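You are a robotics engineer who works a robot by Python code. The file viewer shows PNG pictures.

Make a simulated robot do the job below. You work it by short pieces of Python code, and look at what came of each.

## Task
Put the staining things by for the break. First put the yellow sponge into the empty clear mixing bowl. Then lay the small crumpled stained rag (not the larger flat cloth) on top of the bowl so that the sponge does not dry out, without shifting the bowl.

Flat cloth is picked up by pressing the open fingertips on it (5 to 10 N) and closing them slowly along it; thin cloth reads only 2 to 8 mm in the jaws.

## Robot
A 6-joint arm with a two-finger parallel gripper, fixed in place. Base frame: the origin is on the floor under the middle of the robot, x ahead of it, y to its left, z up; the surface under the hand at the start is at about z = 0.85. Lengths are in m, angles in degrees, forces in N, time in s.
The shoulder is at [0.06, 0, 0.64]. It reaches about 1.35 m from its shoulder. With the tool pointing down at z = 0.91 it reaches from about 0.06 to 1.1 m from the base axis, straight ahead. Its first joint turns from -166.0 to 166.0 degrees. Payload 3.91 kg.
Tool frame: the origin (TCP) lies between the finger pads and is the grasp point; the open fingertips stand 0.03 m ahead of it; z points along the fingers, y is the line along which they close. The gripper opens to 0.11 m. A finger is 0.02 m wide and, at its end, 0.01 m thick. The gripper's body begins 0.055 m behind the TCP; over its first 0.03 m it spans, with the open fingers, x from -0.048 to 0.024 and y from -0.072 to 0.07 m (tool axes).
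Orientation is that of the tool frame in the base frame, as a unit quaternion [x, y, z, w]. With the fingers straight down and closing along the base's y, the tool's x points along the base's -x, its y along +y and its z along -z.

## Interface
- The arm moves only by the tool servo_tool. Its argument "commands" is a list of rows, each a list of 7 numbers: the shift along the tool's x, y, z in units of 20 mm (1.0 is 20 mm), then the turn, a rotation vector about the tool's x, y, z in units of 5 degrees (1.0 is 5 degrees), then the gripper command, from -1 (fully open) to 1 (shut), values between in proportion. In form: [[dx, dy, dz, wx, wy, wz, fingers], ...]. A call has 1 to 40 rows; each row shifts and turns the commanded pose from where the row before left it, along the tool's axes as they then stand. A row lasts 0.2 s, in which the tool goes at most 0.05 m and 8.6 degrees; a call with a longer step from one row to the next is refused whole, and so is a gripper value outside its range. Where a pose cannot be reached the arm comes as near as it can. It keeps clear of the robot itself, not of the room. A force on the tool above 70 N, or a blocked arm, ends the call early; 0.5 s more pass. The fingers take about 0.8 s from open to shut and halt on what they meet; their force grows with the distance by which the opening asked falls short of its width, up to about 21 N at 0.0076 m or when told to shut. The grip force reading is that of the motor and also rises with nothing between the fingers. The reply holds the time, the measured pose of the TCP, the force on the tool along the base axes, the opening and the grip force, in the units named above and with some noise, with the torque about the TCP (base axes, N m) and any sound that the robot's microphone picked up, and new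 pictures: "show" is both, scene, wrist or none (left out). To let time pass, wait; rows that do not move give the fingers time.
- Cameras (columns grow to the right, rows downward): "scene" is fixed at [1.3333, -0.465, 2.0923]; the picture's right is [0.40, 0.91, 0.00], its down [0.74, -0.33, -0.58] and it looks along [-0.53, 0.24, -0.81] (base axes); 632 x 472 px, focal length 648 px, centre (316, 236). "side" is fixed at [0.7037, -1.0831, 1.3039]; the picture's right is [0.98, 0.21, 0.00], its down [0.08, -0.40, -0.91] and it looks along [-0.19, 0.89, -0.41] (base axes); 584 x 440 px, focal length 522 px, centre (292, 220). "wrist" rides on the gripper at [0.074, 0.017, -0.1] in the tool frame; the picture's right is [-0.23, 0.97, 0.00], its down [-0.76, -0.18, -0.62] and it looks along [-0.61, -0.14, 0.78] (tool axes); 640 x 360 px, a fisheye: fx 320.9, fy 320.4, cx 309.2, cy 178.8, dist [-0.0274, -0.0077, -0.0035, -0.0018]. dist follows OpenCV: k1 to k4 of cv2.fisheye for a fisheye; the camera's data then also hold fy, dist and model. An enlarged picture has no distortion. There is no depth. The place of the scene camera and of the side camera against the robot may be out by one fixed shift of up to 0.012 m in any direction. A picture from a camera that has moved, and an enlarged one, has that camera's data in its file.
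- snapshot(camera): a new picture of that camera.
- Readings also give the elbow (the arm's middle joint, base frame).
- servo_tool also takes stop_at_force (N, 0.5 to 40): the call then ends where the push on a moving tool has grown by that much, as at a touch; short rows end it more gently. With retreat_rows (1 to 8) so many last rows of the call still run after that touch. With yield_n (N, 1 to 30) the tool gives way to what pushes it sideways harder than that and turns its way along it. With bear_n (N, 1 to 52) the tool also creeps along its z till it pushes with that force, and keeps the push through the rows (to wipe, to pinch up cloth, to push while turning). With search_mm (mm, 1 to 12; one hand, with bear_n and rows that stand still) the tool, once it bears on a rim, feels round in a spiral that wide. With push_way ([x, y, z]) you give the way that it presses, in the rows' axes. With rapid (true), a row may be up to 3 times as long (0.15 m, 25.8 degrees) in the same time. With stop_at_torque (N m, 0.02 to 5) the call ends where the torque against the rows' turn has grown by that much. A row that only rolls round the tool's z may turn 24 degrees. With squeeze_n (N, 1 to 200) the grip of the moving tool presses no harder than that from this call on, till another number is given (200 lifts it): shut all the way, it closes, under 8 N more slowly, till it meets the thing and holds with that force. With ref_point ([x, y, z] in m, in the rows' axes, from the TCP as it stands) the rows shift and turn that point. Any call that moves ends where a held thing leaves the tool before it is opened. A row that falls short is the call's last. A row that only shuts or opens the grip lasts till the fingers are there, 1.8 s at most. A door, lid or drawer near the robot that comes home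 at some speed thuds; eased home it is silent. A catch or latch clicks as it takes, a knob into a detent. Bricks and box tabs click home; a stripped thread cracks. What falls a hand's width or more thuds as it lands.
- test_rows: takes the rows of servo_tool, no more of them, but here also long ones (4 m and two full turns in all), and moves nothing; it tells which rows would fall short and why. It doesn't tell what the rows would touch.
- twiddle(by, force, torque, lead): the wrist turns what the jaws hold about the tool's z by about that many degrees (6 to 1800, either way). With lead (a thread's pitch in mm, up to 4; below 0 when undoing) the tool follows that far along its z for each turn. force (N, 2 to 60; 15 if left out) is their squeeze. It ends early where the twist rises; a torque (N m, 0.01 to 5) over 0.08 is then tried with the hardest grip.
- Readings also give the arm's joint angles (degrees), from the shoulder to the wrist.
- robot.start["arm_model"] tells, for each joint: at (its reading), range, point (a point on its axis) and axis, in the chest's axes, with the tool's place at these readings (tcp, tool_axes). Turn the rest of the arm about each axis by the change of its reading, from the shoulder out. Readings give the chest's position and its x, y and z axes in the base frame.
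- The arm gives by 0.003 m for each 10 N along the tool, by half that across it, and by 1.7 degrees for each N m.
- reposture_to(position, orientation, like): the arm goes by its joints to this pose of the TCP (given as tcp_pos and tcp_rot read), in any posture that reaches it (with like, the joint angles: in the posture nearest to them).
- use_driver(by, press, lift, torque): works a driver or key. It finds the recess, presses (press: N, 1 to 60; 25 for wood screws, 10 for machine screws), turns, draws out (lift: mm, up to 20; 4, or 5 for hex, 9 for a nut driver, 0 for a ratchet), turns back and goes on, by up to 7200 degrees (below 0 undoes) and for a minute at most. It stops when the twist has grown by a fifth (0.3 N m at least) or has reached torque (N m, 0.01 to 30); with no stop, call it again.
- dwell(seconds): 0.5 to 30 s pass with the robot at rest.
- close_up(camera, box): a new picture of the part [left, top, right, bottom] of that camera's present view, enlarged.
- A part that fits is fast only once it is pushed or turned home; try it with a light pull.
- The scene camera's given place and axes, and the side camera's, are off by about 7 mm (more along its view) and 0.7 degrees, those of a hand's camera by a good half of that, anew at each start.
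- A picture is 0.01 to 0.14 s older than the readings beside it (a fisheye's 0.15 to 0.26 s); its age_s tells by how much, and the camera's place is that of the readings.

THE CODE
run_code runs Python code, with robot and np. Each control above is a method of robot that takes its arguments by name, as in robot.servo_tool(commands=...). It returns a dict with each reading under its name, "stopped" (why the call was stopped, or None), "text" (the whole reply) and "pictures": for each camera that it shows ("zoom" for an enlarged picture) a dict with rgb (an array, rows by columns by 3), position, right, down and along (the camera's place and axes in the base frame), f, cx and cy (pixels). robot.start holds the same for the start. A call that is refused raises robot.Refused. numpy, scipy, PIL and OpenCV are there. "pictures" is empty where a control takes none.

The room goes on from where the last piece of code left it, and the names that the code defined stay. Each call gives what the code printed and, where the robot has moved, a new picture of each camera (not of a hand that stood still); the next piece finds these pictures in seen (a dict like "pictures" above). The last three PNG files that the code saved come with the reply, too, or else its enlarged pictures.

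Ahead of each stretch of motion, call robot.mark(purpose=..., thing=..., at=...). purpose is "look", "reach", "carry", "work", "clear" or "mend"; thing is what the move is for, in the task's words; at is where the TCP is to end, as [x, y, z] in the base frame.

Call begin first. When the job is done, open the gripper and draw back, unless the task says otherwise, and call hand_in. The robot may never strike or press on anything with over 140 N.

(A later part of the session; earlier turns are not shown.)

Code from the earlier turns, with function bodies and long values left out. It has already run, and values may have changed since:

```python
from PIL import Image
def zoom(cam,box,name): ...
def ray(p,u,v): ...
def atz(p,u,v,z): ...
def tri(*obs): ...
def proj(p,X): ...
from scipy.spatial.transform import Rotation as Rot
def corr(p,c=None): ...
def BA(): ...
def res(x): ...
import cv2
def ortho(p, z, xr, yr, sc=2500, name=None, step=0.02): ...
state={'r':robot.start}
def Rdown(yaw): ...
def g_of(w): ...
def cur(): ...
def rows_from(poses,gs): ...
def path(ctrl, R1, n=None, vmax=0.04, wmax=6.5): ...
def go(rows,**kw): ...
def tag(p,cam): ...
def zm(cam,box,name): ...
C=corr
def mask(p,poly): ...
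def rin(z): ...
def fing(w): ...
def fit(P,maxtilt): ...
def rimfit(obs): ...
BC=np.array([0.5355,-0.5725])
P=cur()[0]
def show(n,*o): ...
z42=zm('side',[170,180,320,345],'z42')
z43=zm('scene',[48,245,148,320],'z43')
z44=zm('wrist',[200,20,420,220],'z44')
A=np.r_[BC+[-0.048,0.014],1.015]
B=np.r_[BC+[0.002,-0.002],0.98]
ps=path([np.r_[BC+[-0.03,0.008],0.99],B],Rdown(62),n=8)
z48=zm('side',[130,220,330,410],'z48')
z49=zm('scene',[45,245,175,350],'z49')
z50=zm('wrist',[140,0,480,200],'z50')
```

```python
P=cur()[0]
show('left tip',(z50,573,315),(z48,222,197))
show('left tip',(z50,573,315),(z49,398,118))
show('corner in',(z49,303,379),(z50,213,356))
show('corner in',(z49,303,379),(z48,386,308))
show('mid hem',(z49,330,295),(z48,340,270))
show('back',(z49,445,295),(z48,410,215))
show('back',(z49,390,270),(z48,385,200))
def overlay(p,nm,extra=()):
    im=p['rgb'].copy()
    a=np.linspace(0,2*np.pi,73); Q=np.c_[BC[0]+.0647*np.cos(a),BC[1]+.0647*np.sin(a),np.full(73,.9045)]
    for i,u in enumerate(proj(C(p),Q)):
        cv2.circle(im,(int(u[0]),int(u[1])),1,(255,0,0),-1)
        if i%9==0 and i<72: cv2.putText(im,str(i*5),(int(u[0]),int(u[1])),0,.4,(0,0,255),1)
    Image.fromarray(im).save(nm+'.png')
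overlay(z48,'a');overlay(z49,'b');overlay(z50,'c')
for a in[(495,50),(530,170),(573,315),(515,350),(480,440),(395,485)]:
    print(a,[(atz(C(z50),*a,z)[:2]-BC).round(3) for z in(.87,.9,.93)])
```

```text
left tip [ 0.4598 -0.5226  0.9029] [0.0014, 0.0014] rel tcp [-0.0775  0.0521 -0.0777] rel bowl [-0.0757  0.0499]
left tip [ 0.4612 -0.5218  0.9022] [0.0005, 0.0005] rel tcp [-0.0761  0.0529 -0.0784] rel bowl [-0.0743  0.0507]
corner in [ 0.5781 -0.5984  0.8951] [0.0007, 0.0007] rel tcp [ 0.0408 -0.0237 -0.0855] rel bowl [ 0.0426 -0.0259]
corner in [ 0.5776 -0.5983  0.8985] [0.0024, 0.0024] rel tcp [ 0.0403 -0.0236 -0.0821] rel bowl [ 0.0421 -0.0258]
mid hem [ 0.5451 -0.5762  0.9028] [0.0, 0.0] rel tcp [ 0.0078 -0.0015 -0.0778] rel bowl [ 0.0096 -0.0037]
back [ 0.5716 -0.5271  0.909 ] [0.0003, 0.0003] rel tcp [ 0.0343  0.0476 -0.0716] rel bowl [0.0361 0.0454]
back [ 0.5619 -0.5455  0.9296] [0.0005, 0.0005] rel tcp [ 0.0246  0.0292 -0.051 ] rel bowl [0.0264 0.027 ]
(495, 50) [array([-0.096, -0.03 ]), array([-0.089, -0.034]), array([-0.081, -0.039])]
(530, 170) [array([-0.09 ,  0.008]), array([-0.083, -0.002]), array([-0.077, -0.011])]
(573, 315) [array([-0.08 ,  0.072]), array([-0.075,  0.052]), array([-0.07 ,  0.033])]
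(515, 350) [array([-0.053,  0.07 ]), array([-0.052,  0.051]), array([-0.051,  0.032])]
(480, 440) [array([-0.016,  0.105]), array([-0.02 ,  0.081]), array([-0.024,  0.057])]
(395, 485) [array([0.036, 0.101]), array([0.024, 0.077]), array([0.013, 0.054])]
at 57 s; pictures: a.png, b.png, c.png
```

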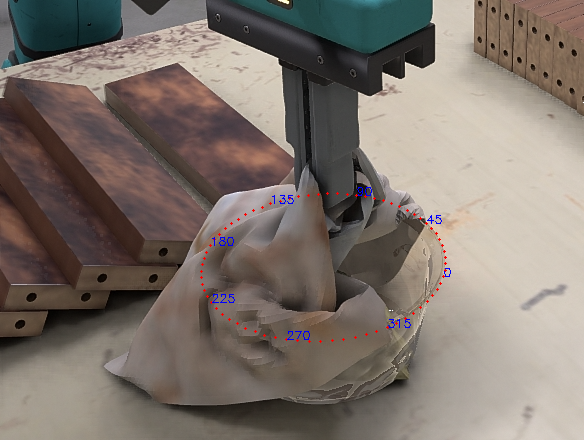

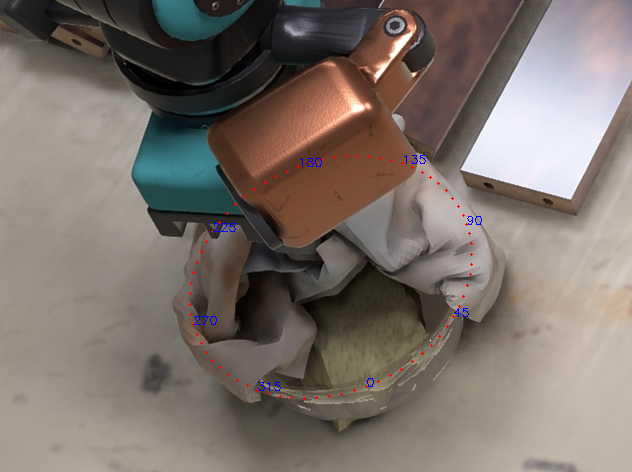

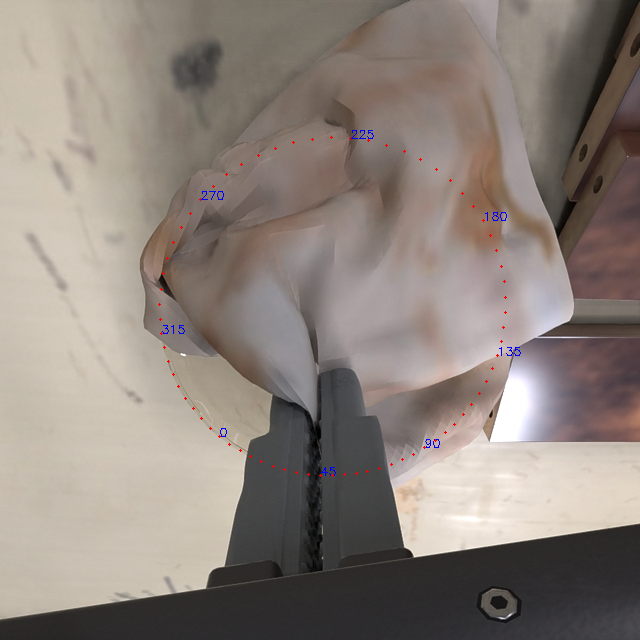

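```python
def tcp_for(F,R): return np.array(F)-0.03*R.apply([0,0,1])
Rb=Rot.from_euler('y',-20,degrees=True)*Rdown(62)
B2=tcp_for(np.r_[BC+[0.035,0.009],0.94],Rb)
robot.mark(purpose='carry',thing='small crumpled stained rag',at=B2.tolist())
ps=path([B2],Rb,n=7)
rows=rows_from(ps,[1]*len(ps)); print(robot.test_rows(commands=rows)['text'])
r=go(rows)
def look3():
    a=zm('side',[130,240,330,410],'a'); b=zm('scene',[55,255,175,350],'b'); c=zm('wrist',[140,0,500,220],'c')
    overlay(a,'a');overlay(b,'b');overlay(c,'c'); return a,b,c
z51,z52,z53=look3()
```

```text
every row is in reach
{'stopped': None, 'clock': 58.5, 'tcp_pos': [0.5617, -0.5642, 0.968], 'tcp_rot': [-0.51, 0.843, -0.089, 0.15], 'ft_force': [0.5, 0.4, -1.0], 'ft_torque': [0.02, 0.01, 0.01], 'gripper_width': 0.0029, 'grip_force': 21.0, 'joint angles': [52.7, 11.1, 0.0, 88.9, 17.2, 68.4, -119.7]}
at 59 s; pictures: scene, wrist, side, a.png, b.png, c.png
```

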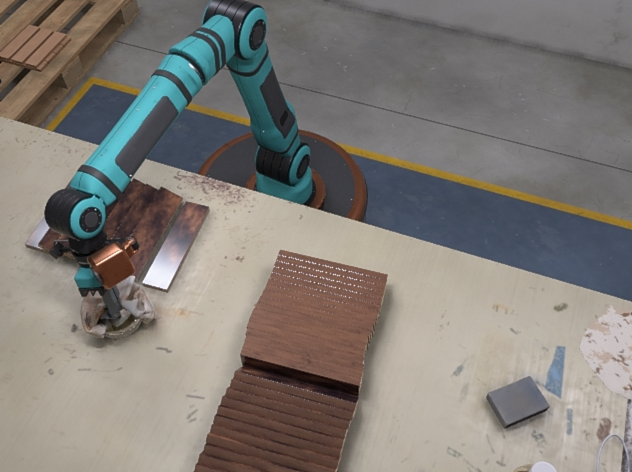

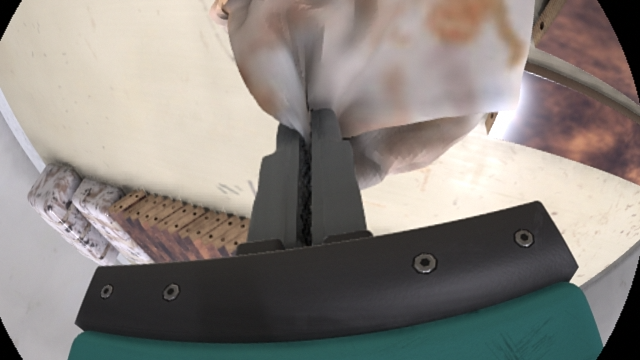

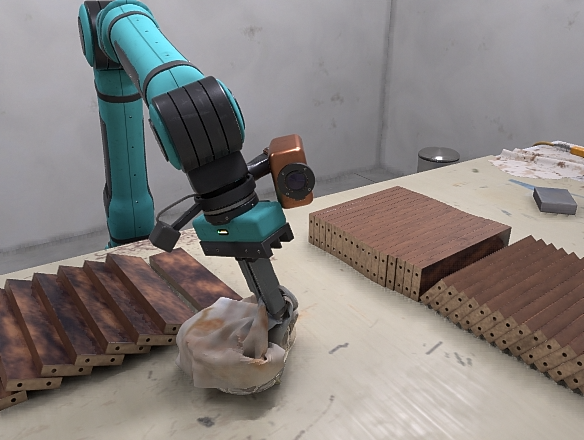

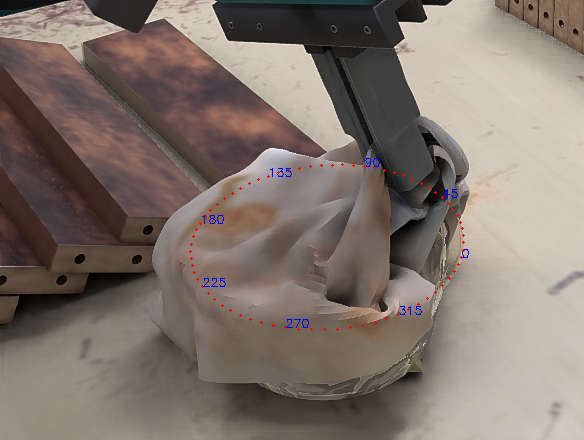

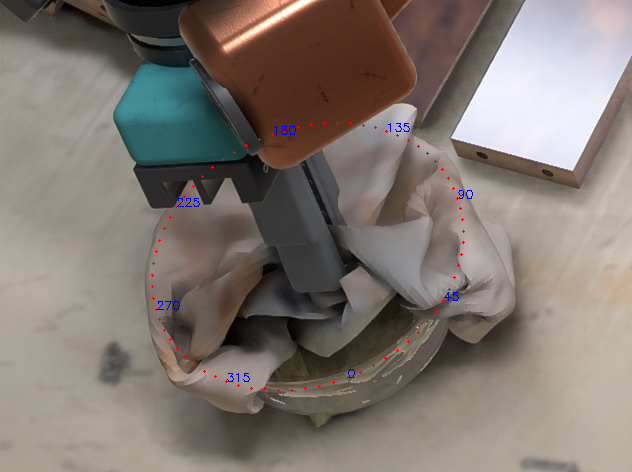

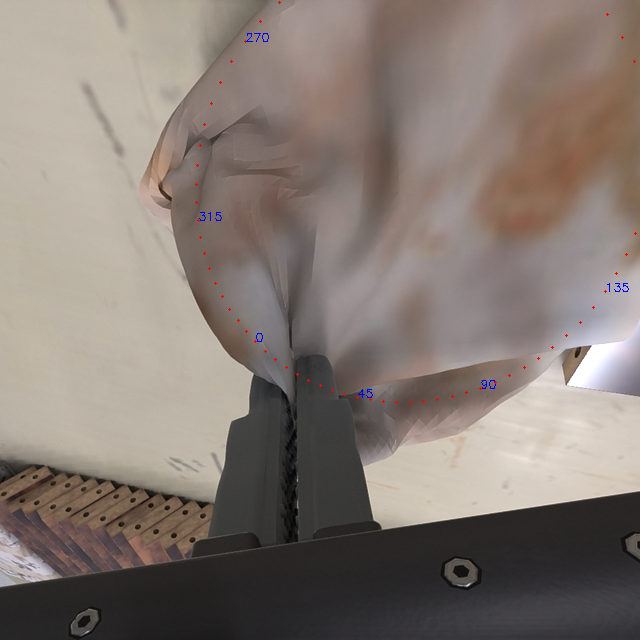

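```python
P=cur()[0]
z54=zm('wrist',[330,0,600,180],'z54'); overlay(z54,'z54')
z55=zm('side',[165,280,315,400],'z55'); overlay(z55,'z55')
z56=zm('scene',[75,270,165,345],'z56'); overlay(z56,'z56')
show('left tip',(z51,270,149),(z52,414,106))
show('mid hem',(z51,425,262),(z52,328,357))
show('back',(z51,466,165),(z52,430,305))
```

```text
left tip [ 0.4863 -0.5123  0.9111] [0.0004, 0.0004] rel tcp [-0.0754  0.0519 -0.0569] rel bowl [-0.0492  0.0602]
mid hem [ 0.5848 -0.5774  0.9022] [0.001, 0.001] rel tcp [ 0.0231 -0.0132 -0.0658] rel bowl [ 0.0493 -0.0049]
back [ 0.5947 -0.5309  0.9276] [0.0008, 0.0008] rel tcp [ 0.033   0.0333 -0.0404] rel bowl [0.0592 0.0416]
at 59 s; pictures: z54.png, z55.png, z56.png
```

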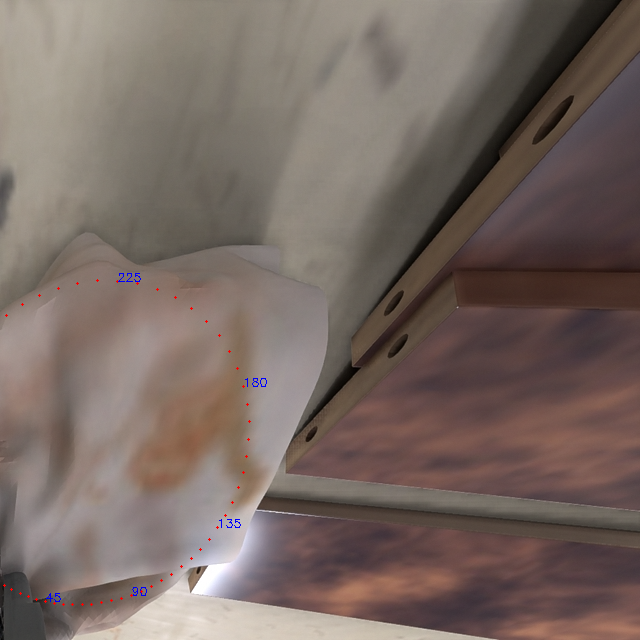

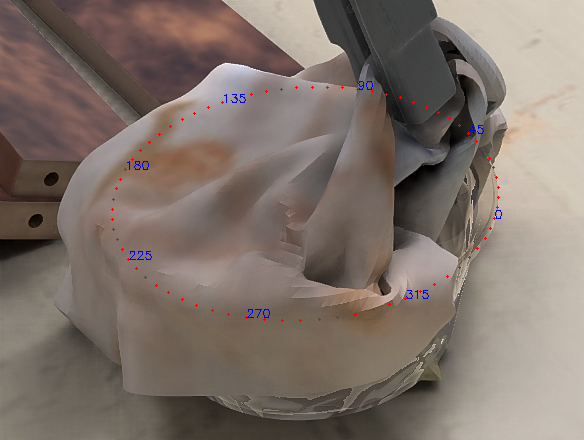

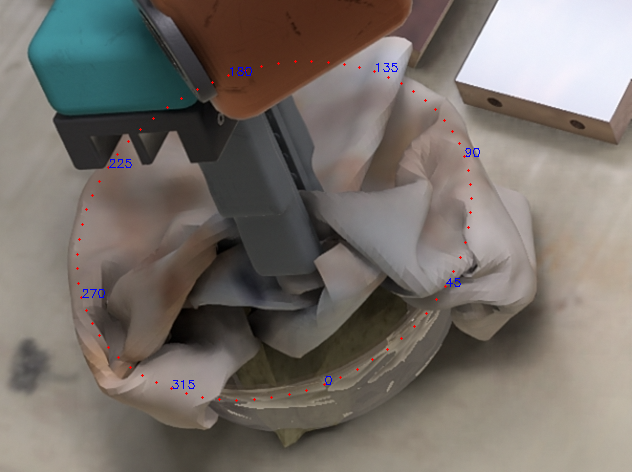

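```python
Rb=Rot.from_euler('y',-26,degrees=True)*Rdown(62)
B3=tcp_for(np.r_[BC+[0.053,0.018],0.927],Rb)
robot.mark(purpose='carry',thing='small crumpled stained rag',at=B3.tolist())
ps=path([B3+[0,0,0.018],B3],Rb,n=6)
r=go(rows_from(ps,[1]*len(ps)))
def look3():
    a=zm('side',[165,280,325,405],'a'); b=zm('scene',[70,270,170,350],'b'); c=zm('wrist',[200,0,580,200],'c')
    overlay(a,'a');overlay(b,'b');overlay(c,'c'); return a,b,c
z57,z58,z59=look3()
```

```text
{'stopped': None, 'clock': 60.1, 'tcp_pos': [0.5736, -0.5548, 0.9541], 'tcp_rot': [-0.502, 0.834, -0.119, 0.195], 'ft_force': [0.1, -0.1, -0.5], 'ft_torque': [0.03, 0.01, 0.01], 'gripper_width': 0.0029, 'grip_force': 20.9, 'joint angles': [52.6, 10.1, 0.0, 92.5, 23.2, 62.5, -122.8]}
at 60 s; pictures: scene, wrist, side, a.png, b.png, c.png
```

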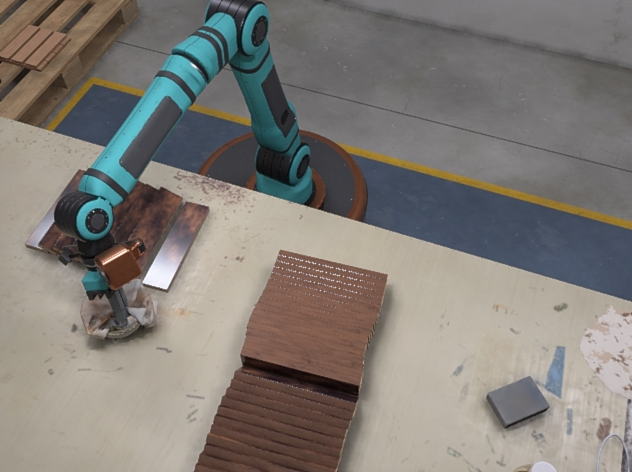

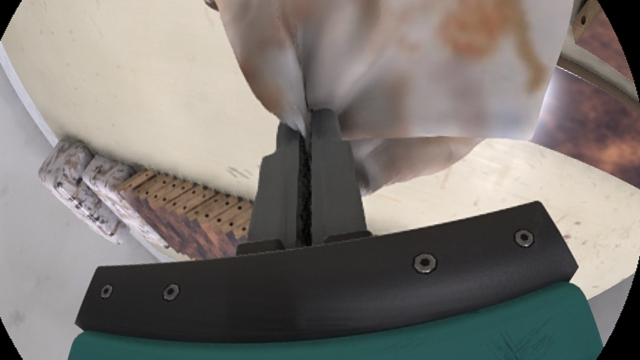

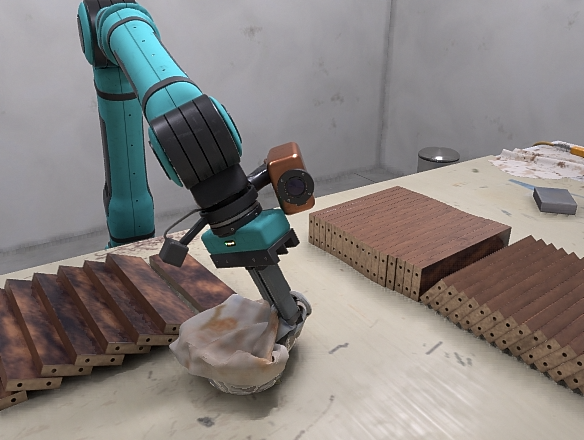

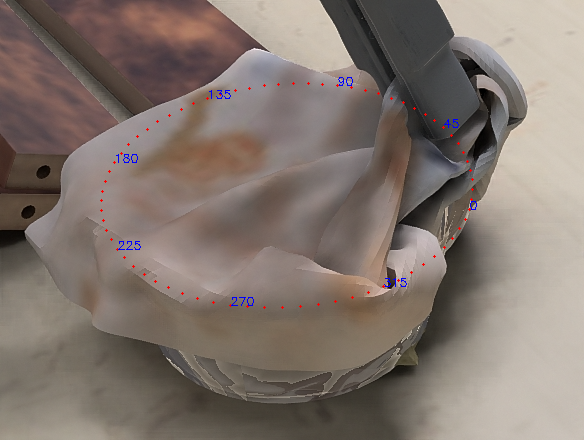

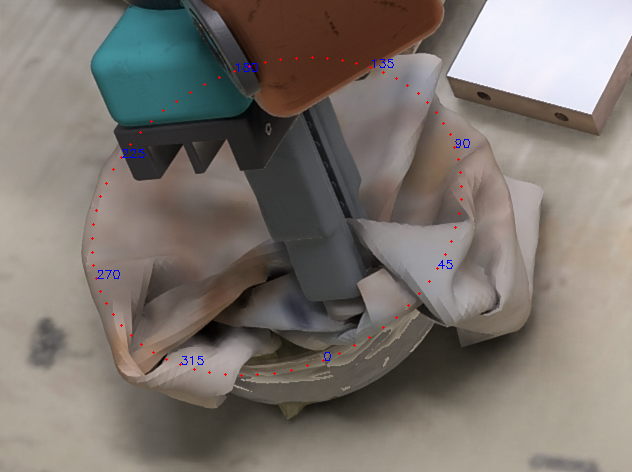

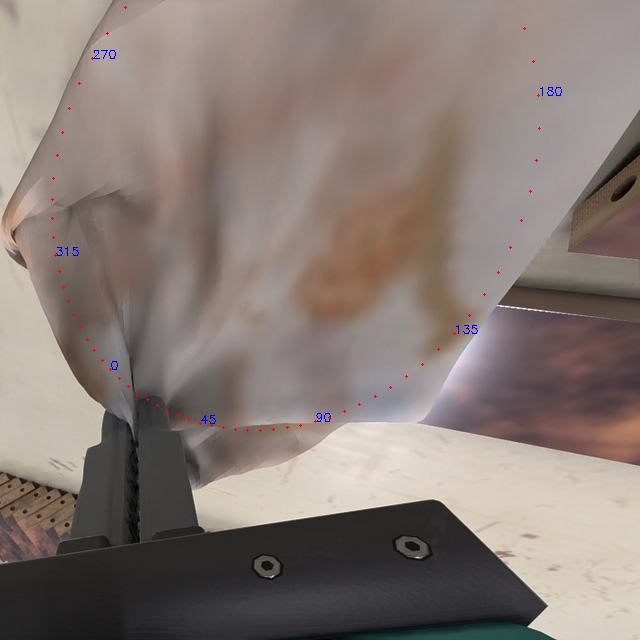

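```python
robot.mark(purpose='clear',thing='small crumpled stained rag',at=[0.545,-0.55,1.08])
r=go([[0,0,0,0,0,0,g_of(w)] for w in(.014,.024,.032)])
z60,z61,z62=look3()
```

```text
{'stopped': None, 'clock': 61.8, 'tcp_pos': [0.5747, -0.5556, 0.954], 'tcp_rot': [-0.502, 0.835, -0.116, 0.193], 'ft_force': [0.3, -0.1, 0.9], 'ft_torque': [0.04, 0.03, 0.02], 'gripper_width': 0.0315, 'grip_force': 0.1, 'joint angles': [52.6, 10.2, 0.0, 92.4, 23.1, 62.7, -122.6]}
at 62 s; pictures: scene, wrist, side, a.png, b.png, c.png
```

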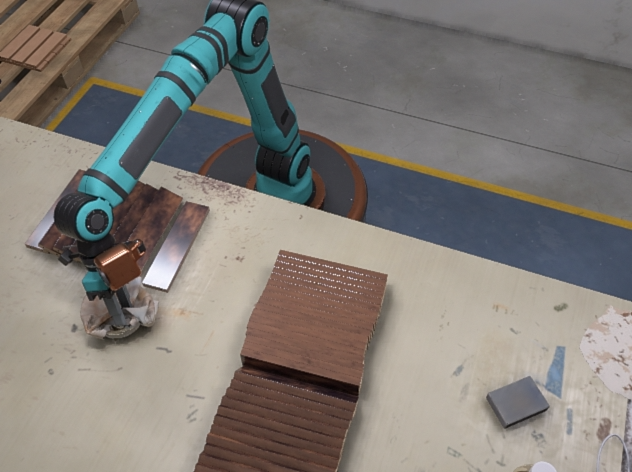

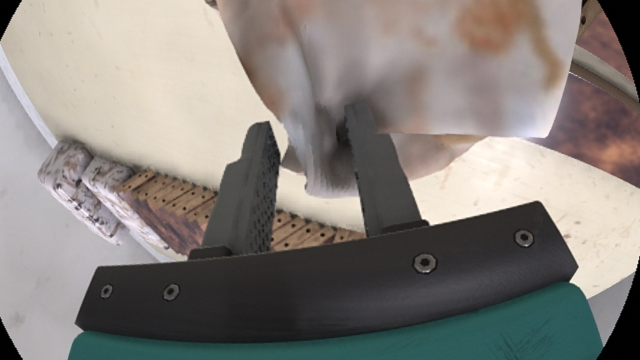

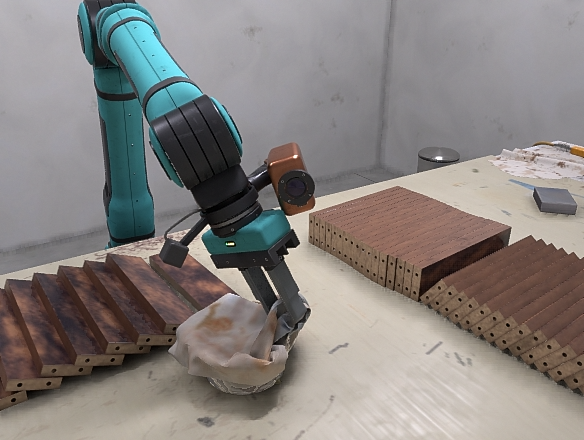

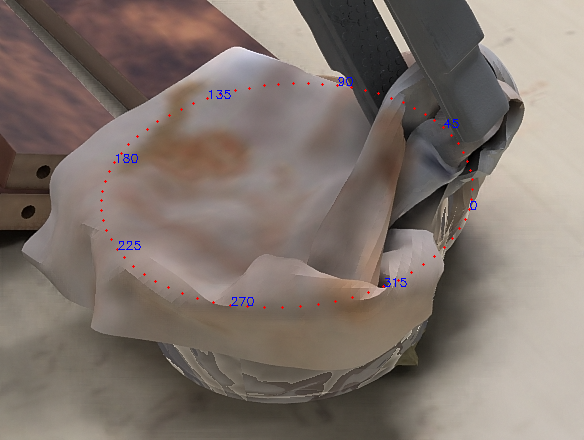

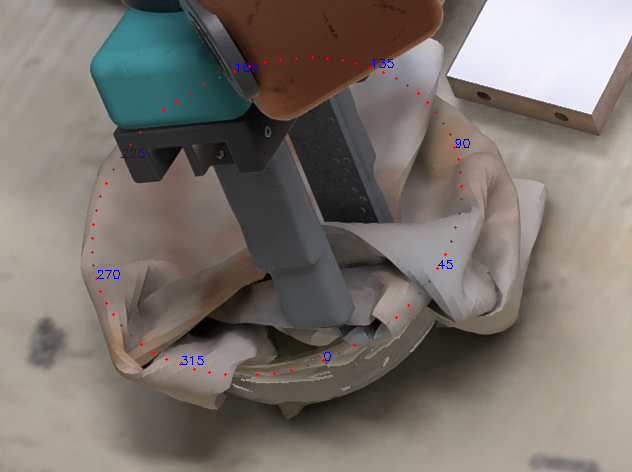

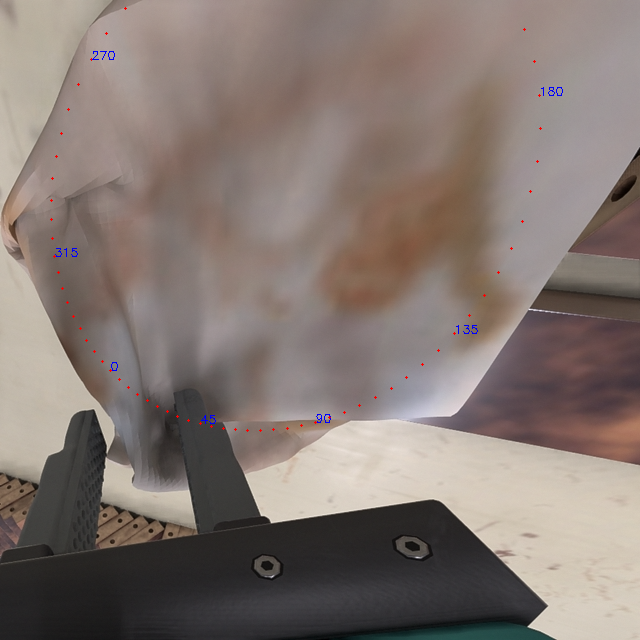

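```python
p0,Ra=cur()
E=np.array([0.495,-0.60,1.11])
robot.mark(purpose='clear',thing='small crumpled stained rag',at=E.tolist())
zt=Ra.apply([0,0,1])
ps=path([p0-0.10*zt,E],Rdown(62),n=10)
rv=(Rdown(62)*Ra.inv()).as_rotvec()
ps=[(p,Rot.from_rotvec(rv*s)*Ra) for (p,_),s in zip(ps,[0,0,.04,.16,.34,.54,.73,.88,.97,1])]
ws=[.032,.032,.032,.04,.058,.076,.094,.11,.11,.11]
r=go(rows_from(ps,[g_of(w) for w in ws]))
z63=zm('side',[165,280,325,405],'z63'); z64=zm('scene',[70,270,170,350],'z64'); z65=zm('wrist',[210,0,430,170],'z65')
overlay(z65,'z65')
```

```text
{'stopped': None, 'clock': 64.3, 'tcp_pos': [0.4943, -0.5984, 1.1062], 'tcp_rot': [-0.514, 0.858, -0.001, 0.0], 'ft_force': [-0.6, 0.1, 0.6], 'ft_torque': [0.02, 0.02, 0.01], 'gripper_width': 0.1098, 'grip_force': 0.1, 'joint angles': [54.2, 15.0, 0.0, 67.6, 0.0, 97.1, -116.1]}
at 64 s; pictures: scene, wrist, side, z63.png, z64.png, z65.png
```

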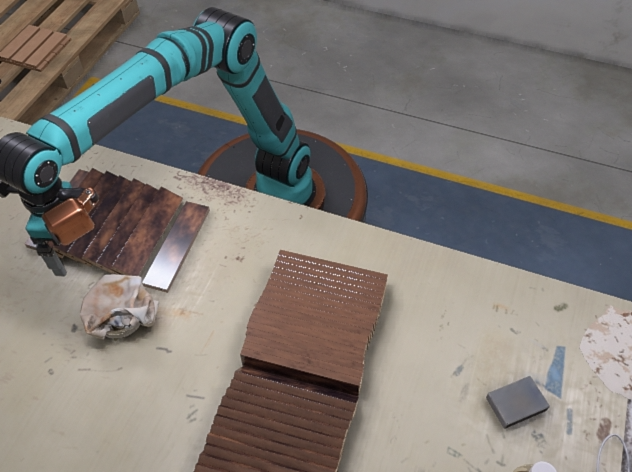

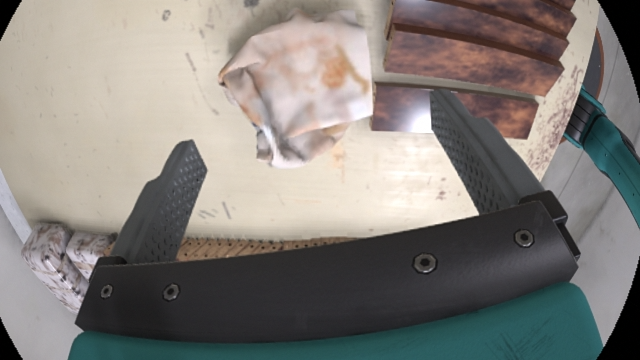

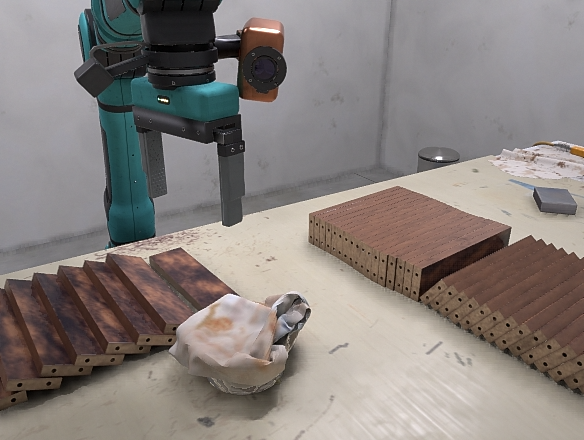

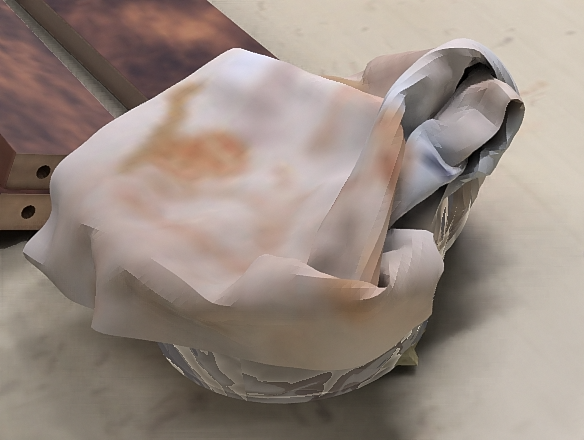

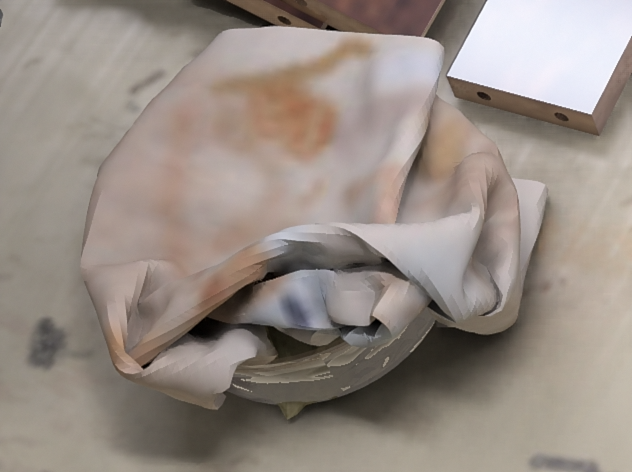

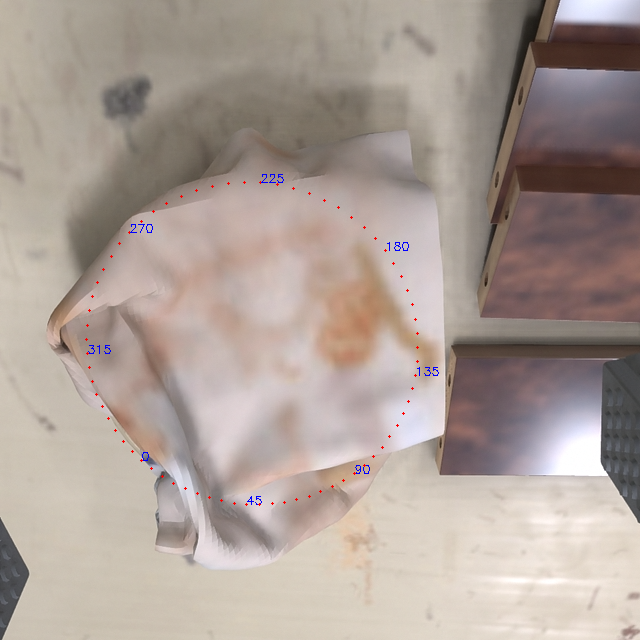

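```python
r=robot.dwell(seconds=2); state['r']=r
z66=zm('side',[165,280,325,405],'z66'); z67=zm('scene',[70,270,170,350],'z67')
for a,b in((z63,z66),(z64,z67)):
    f=cv2.calcOpticalFlowFarneback(cv2.cvtColor(a['rgb'],cv2.COLOR_RGB2GRAY),cv2.cvtColor(b['rgb'],cv2.COLOR_RGB2GRAY),None,.5,3,25,3,5,1.2,0)
    print('shift px, 99th pct',np.percentile(np.linalg.norm(f,axis=2),99))
for p,nm in((z66,'z66'),(z67,'z67')):
    im=p['rgb'].copy(); a=np.linspace(0,2*np.pi,60)
    for rr,z in((0.0647,.9045),(0.047,.85)):
        for u in proj(C(p),np.c_[BC[0]+rr*np.cos(a),BC[1]+rr*np.sin(a),np.full(60,z)]): cv2.circle(im,(int(u[0]),int(u[1])),1,(255,0,0),-1)
    Image.fromarray(im).save(nm+'.png')
print('sponge tip now',tri((C(z67),290,420),(C(z66),417,365)))
```

```text
shift px, 99th pct 0.09701164
shift px, 99th pct 0.14721641
sponge tip now (array([ 0.5866, -0.5943,  0.8525]), [0.0001, 0.0001])
at 66 s; pictures: scene, wrist, side, z66.png, z67.png
```

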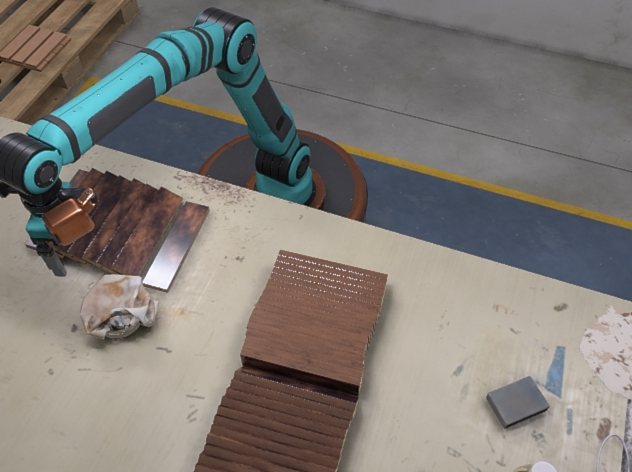

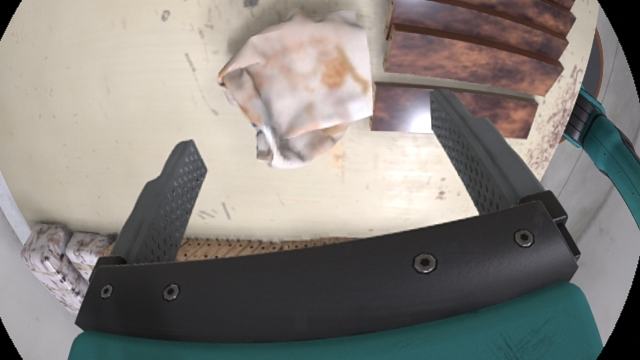

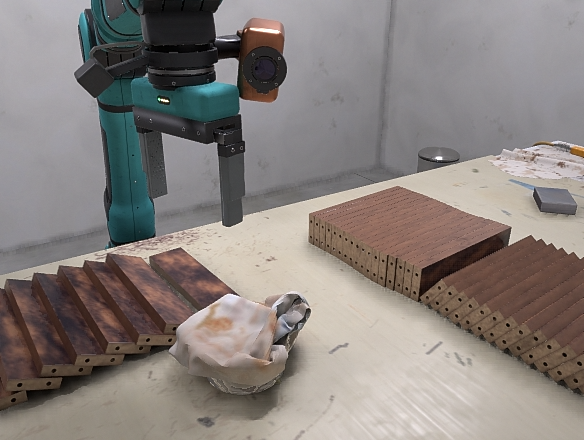

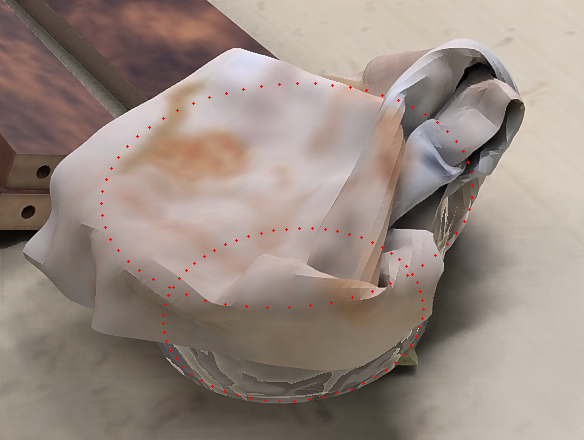

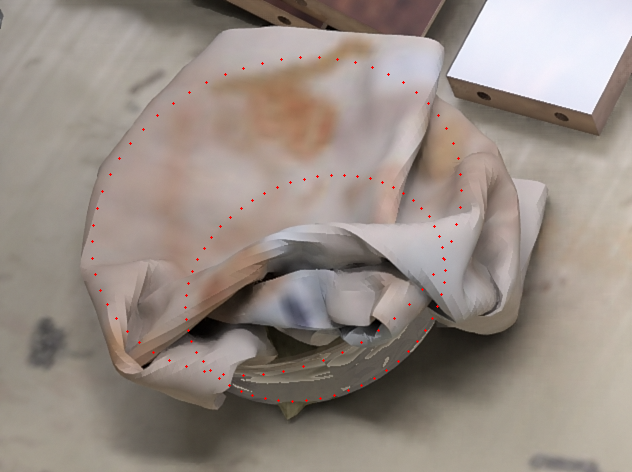

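Request:
hand_in()

```text
Handed in.
```

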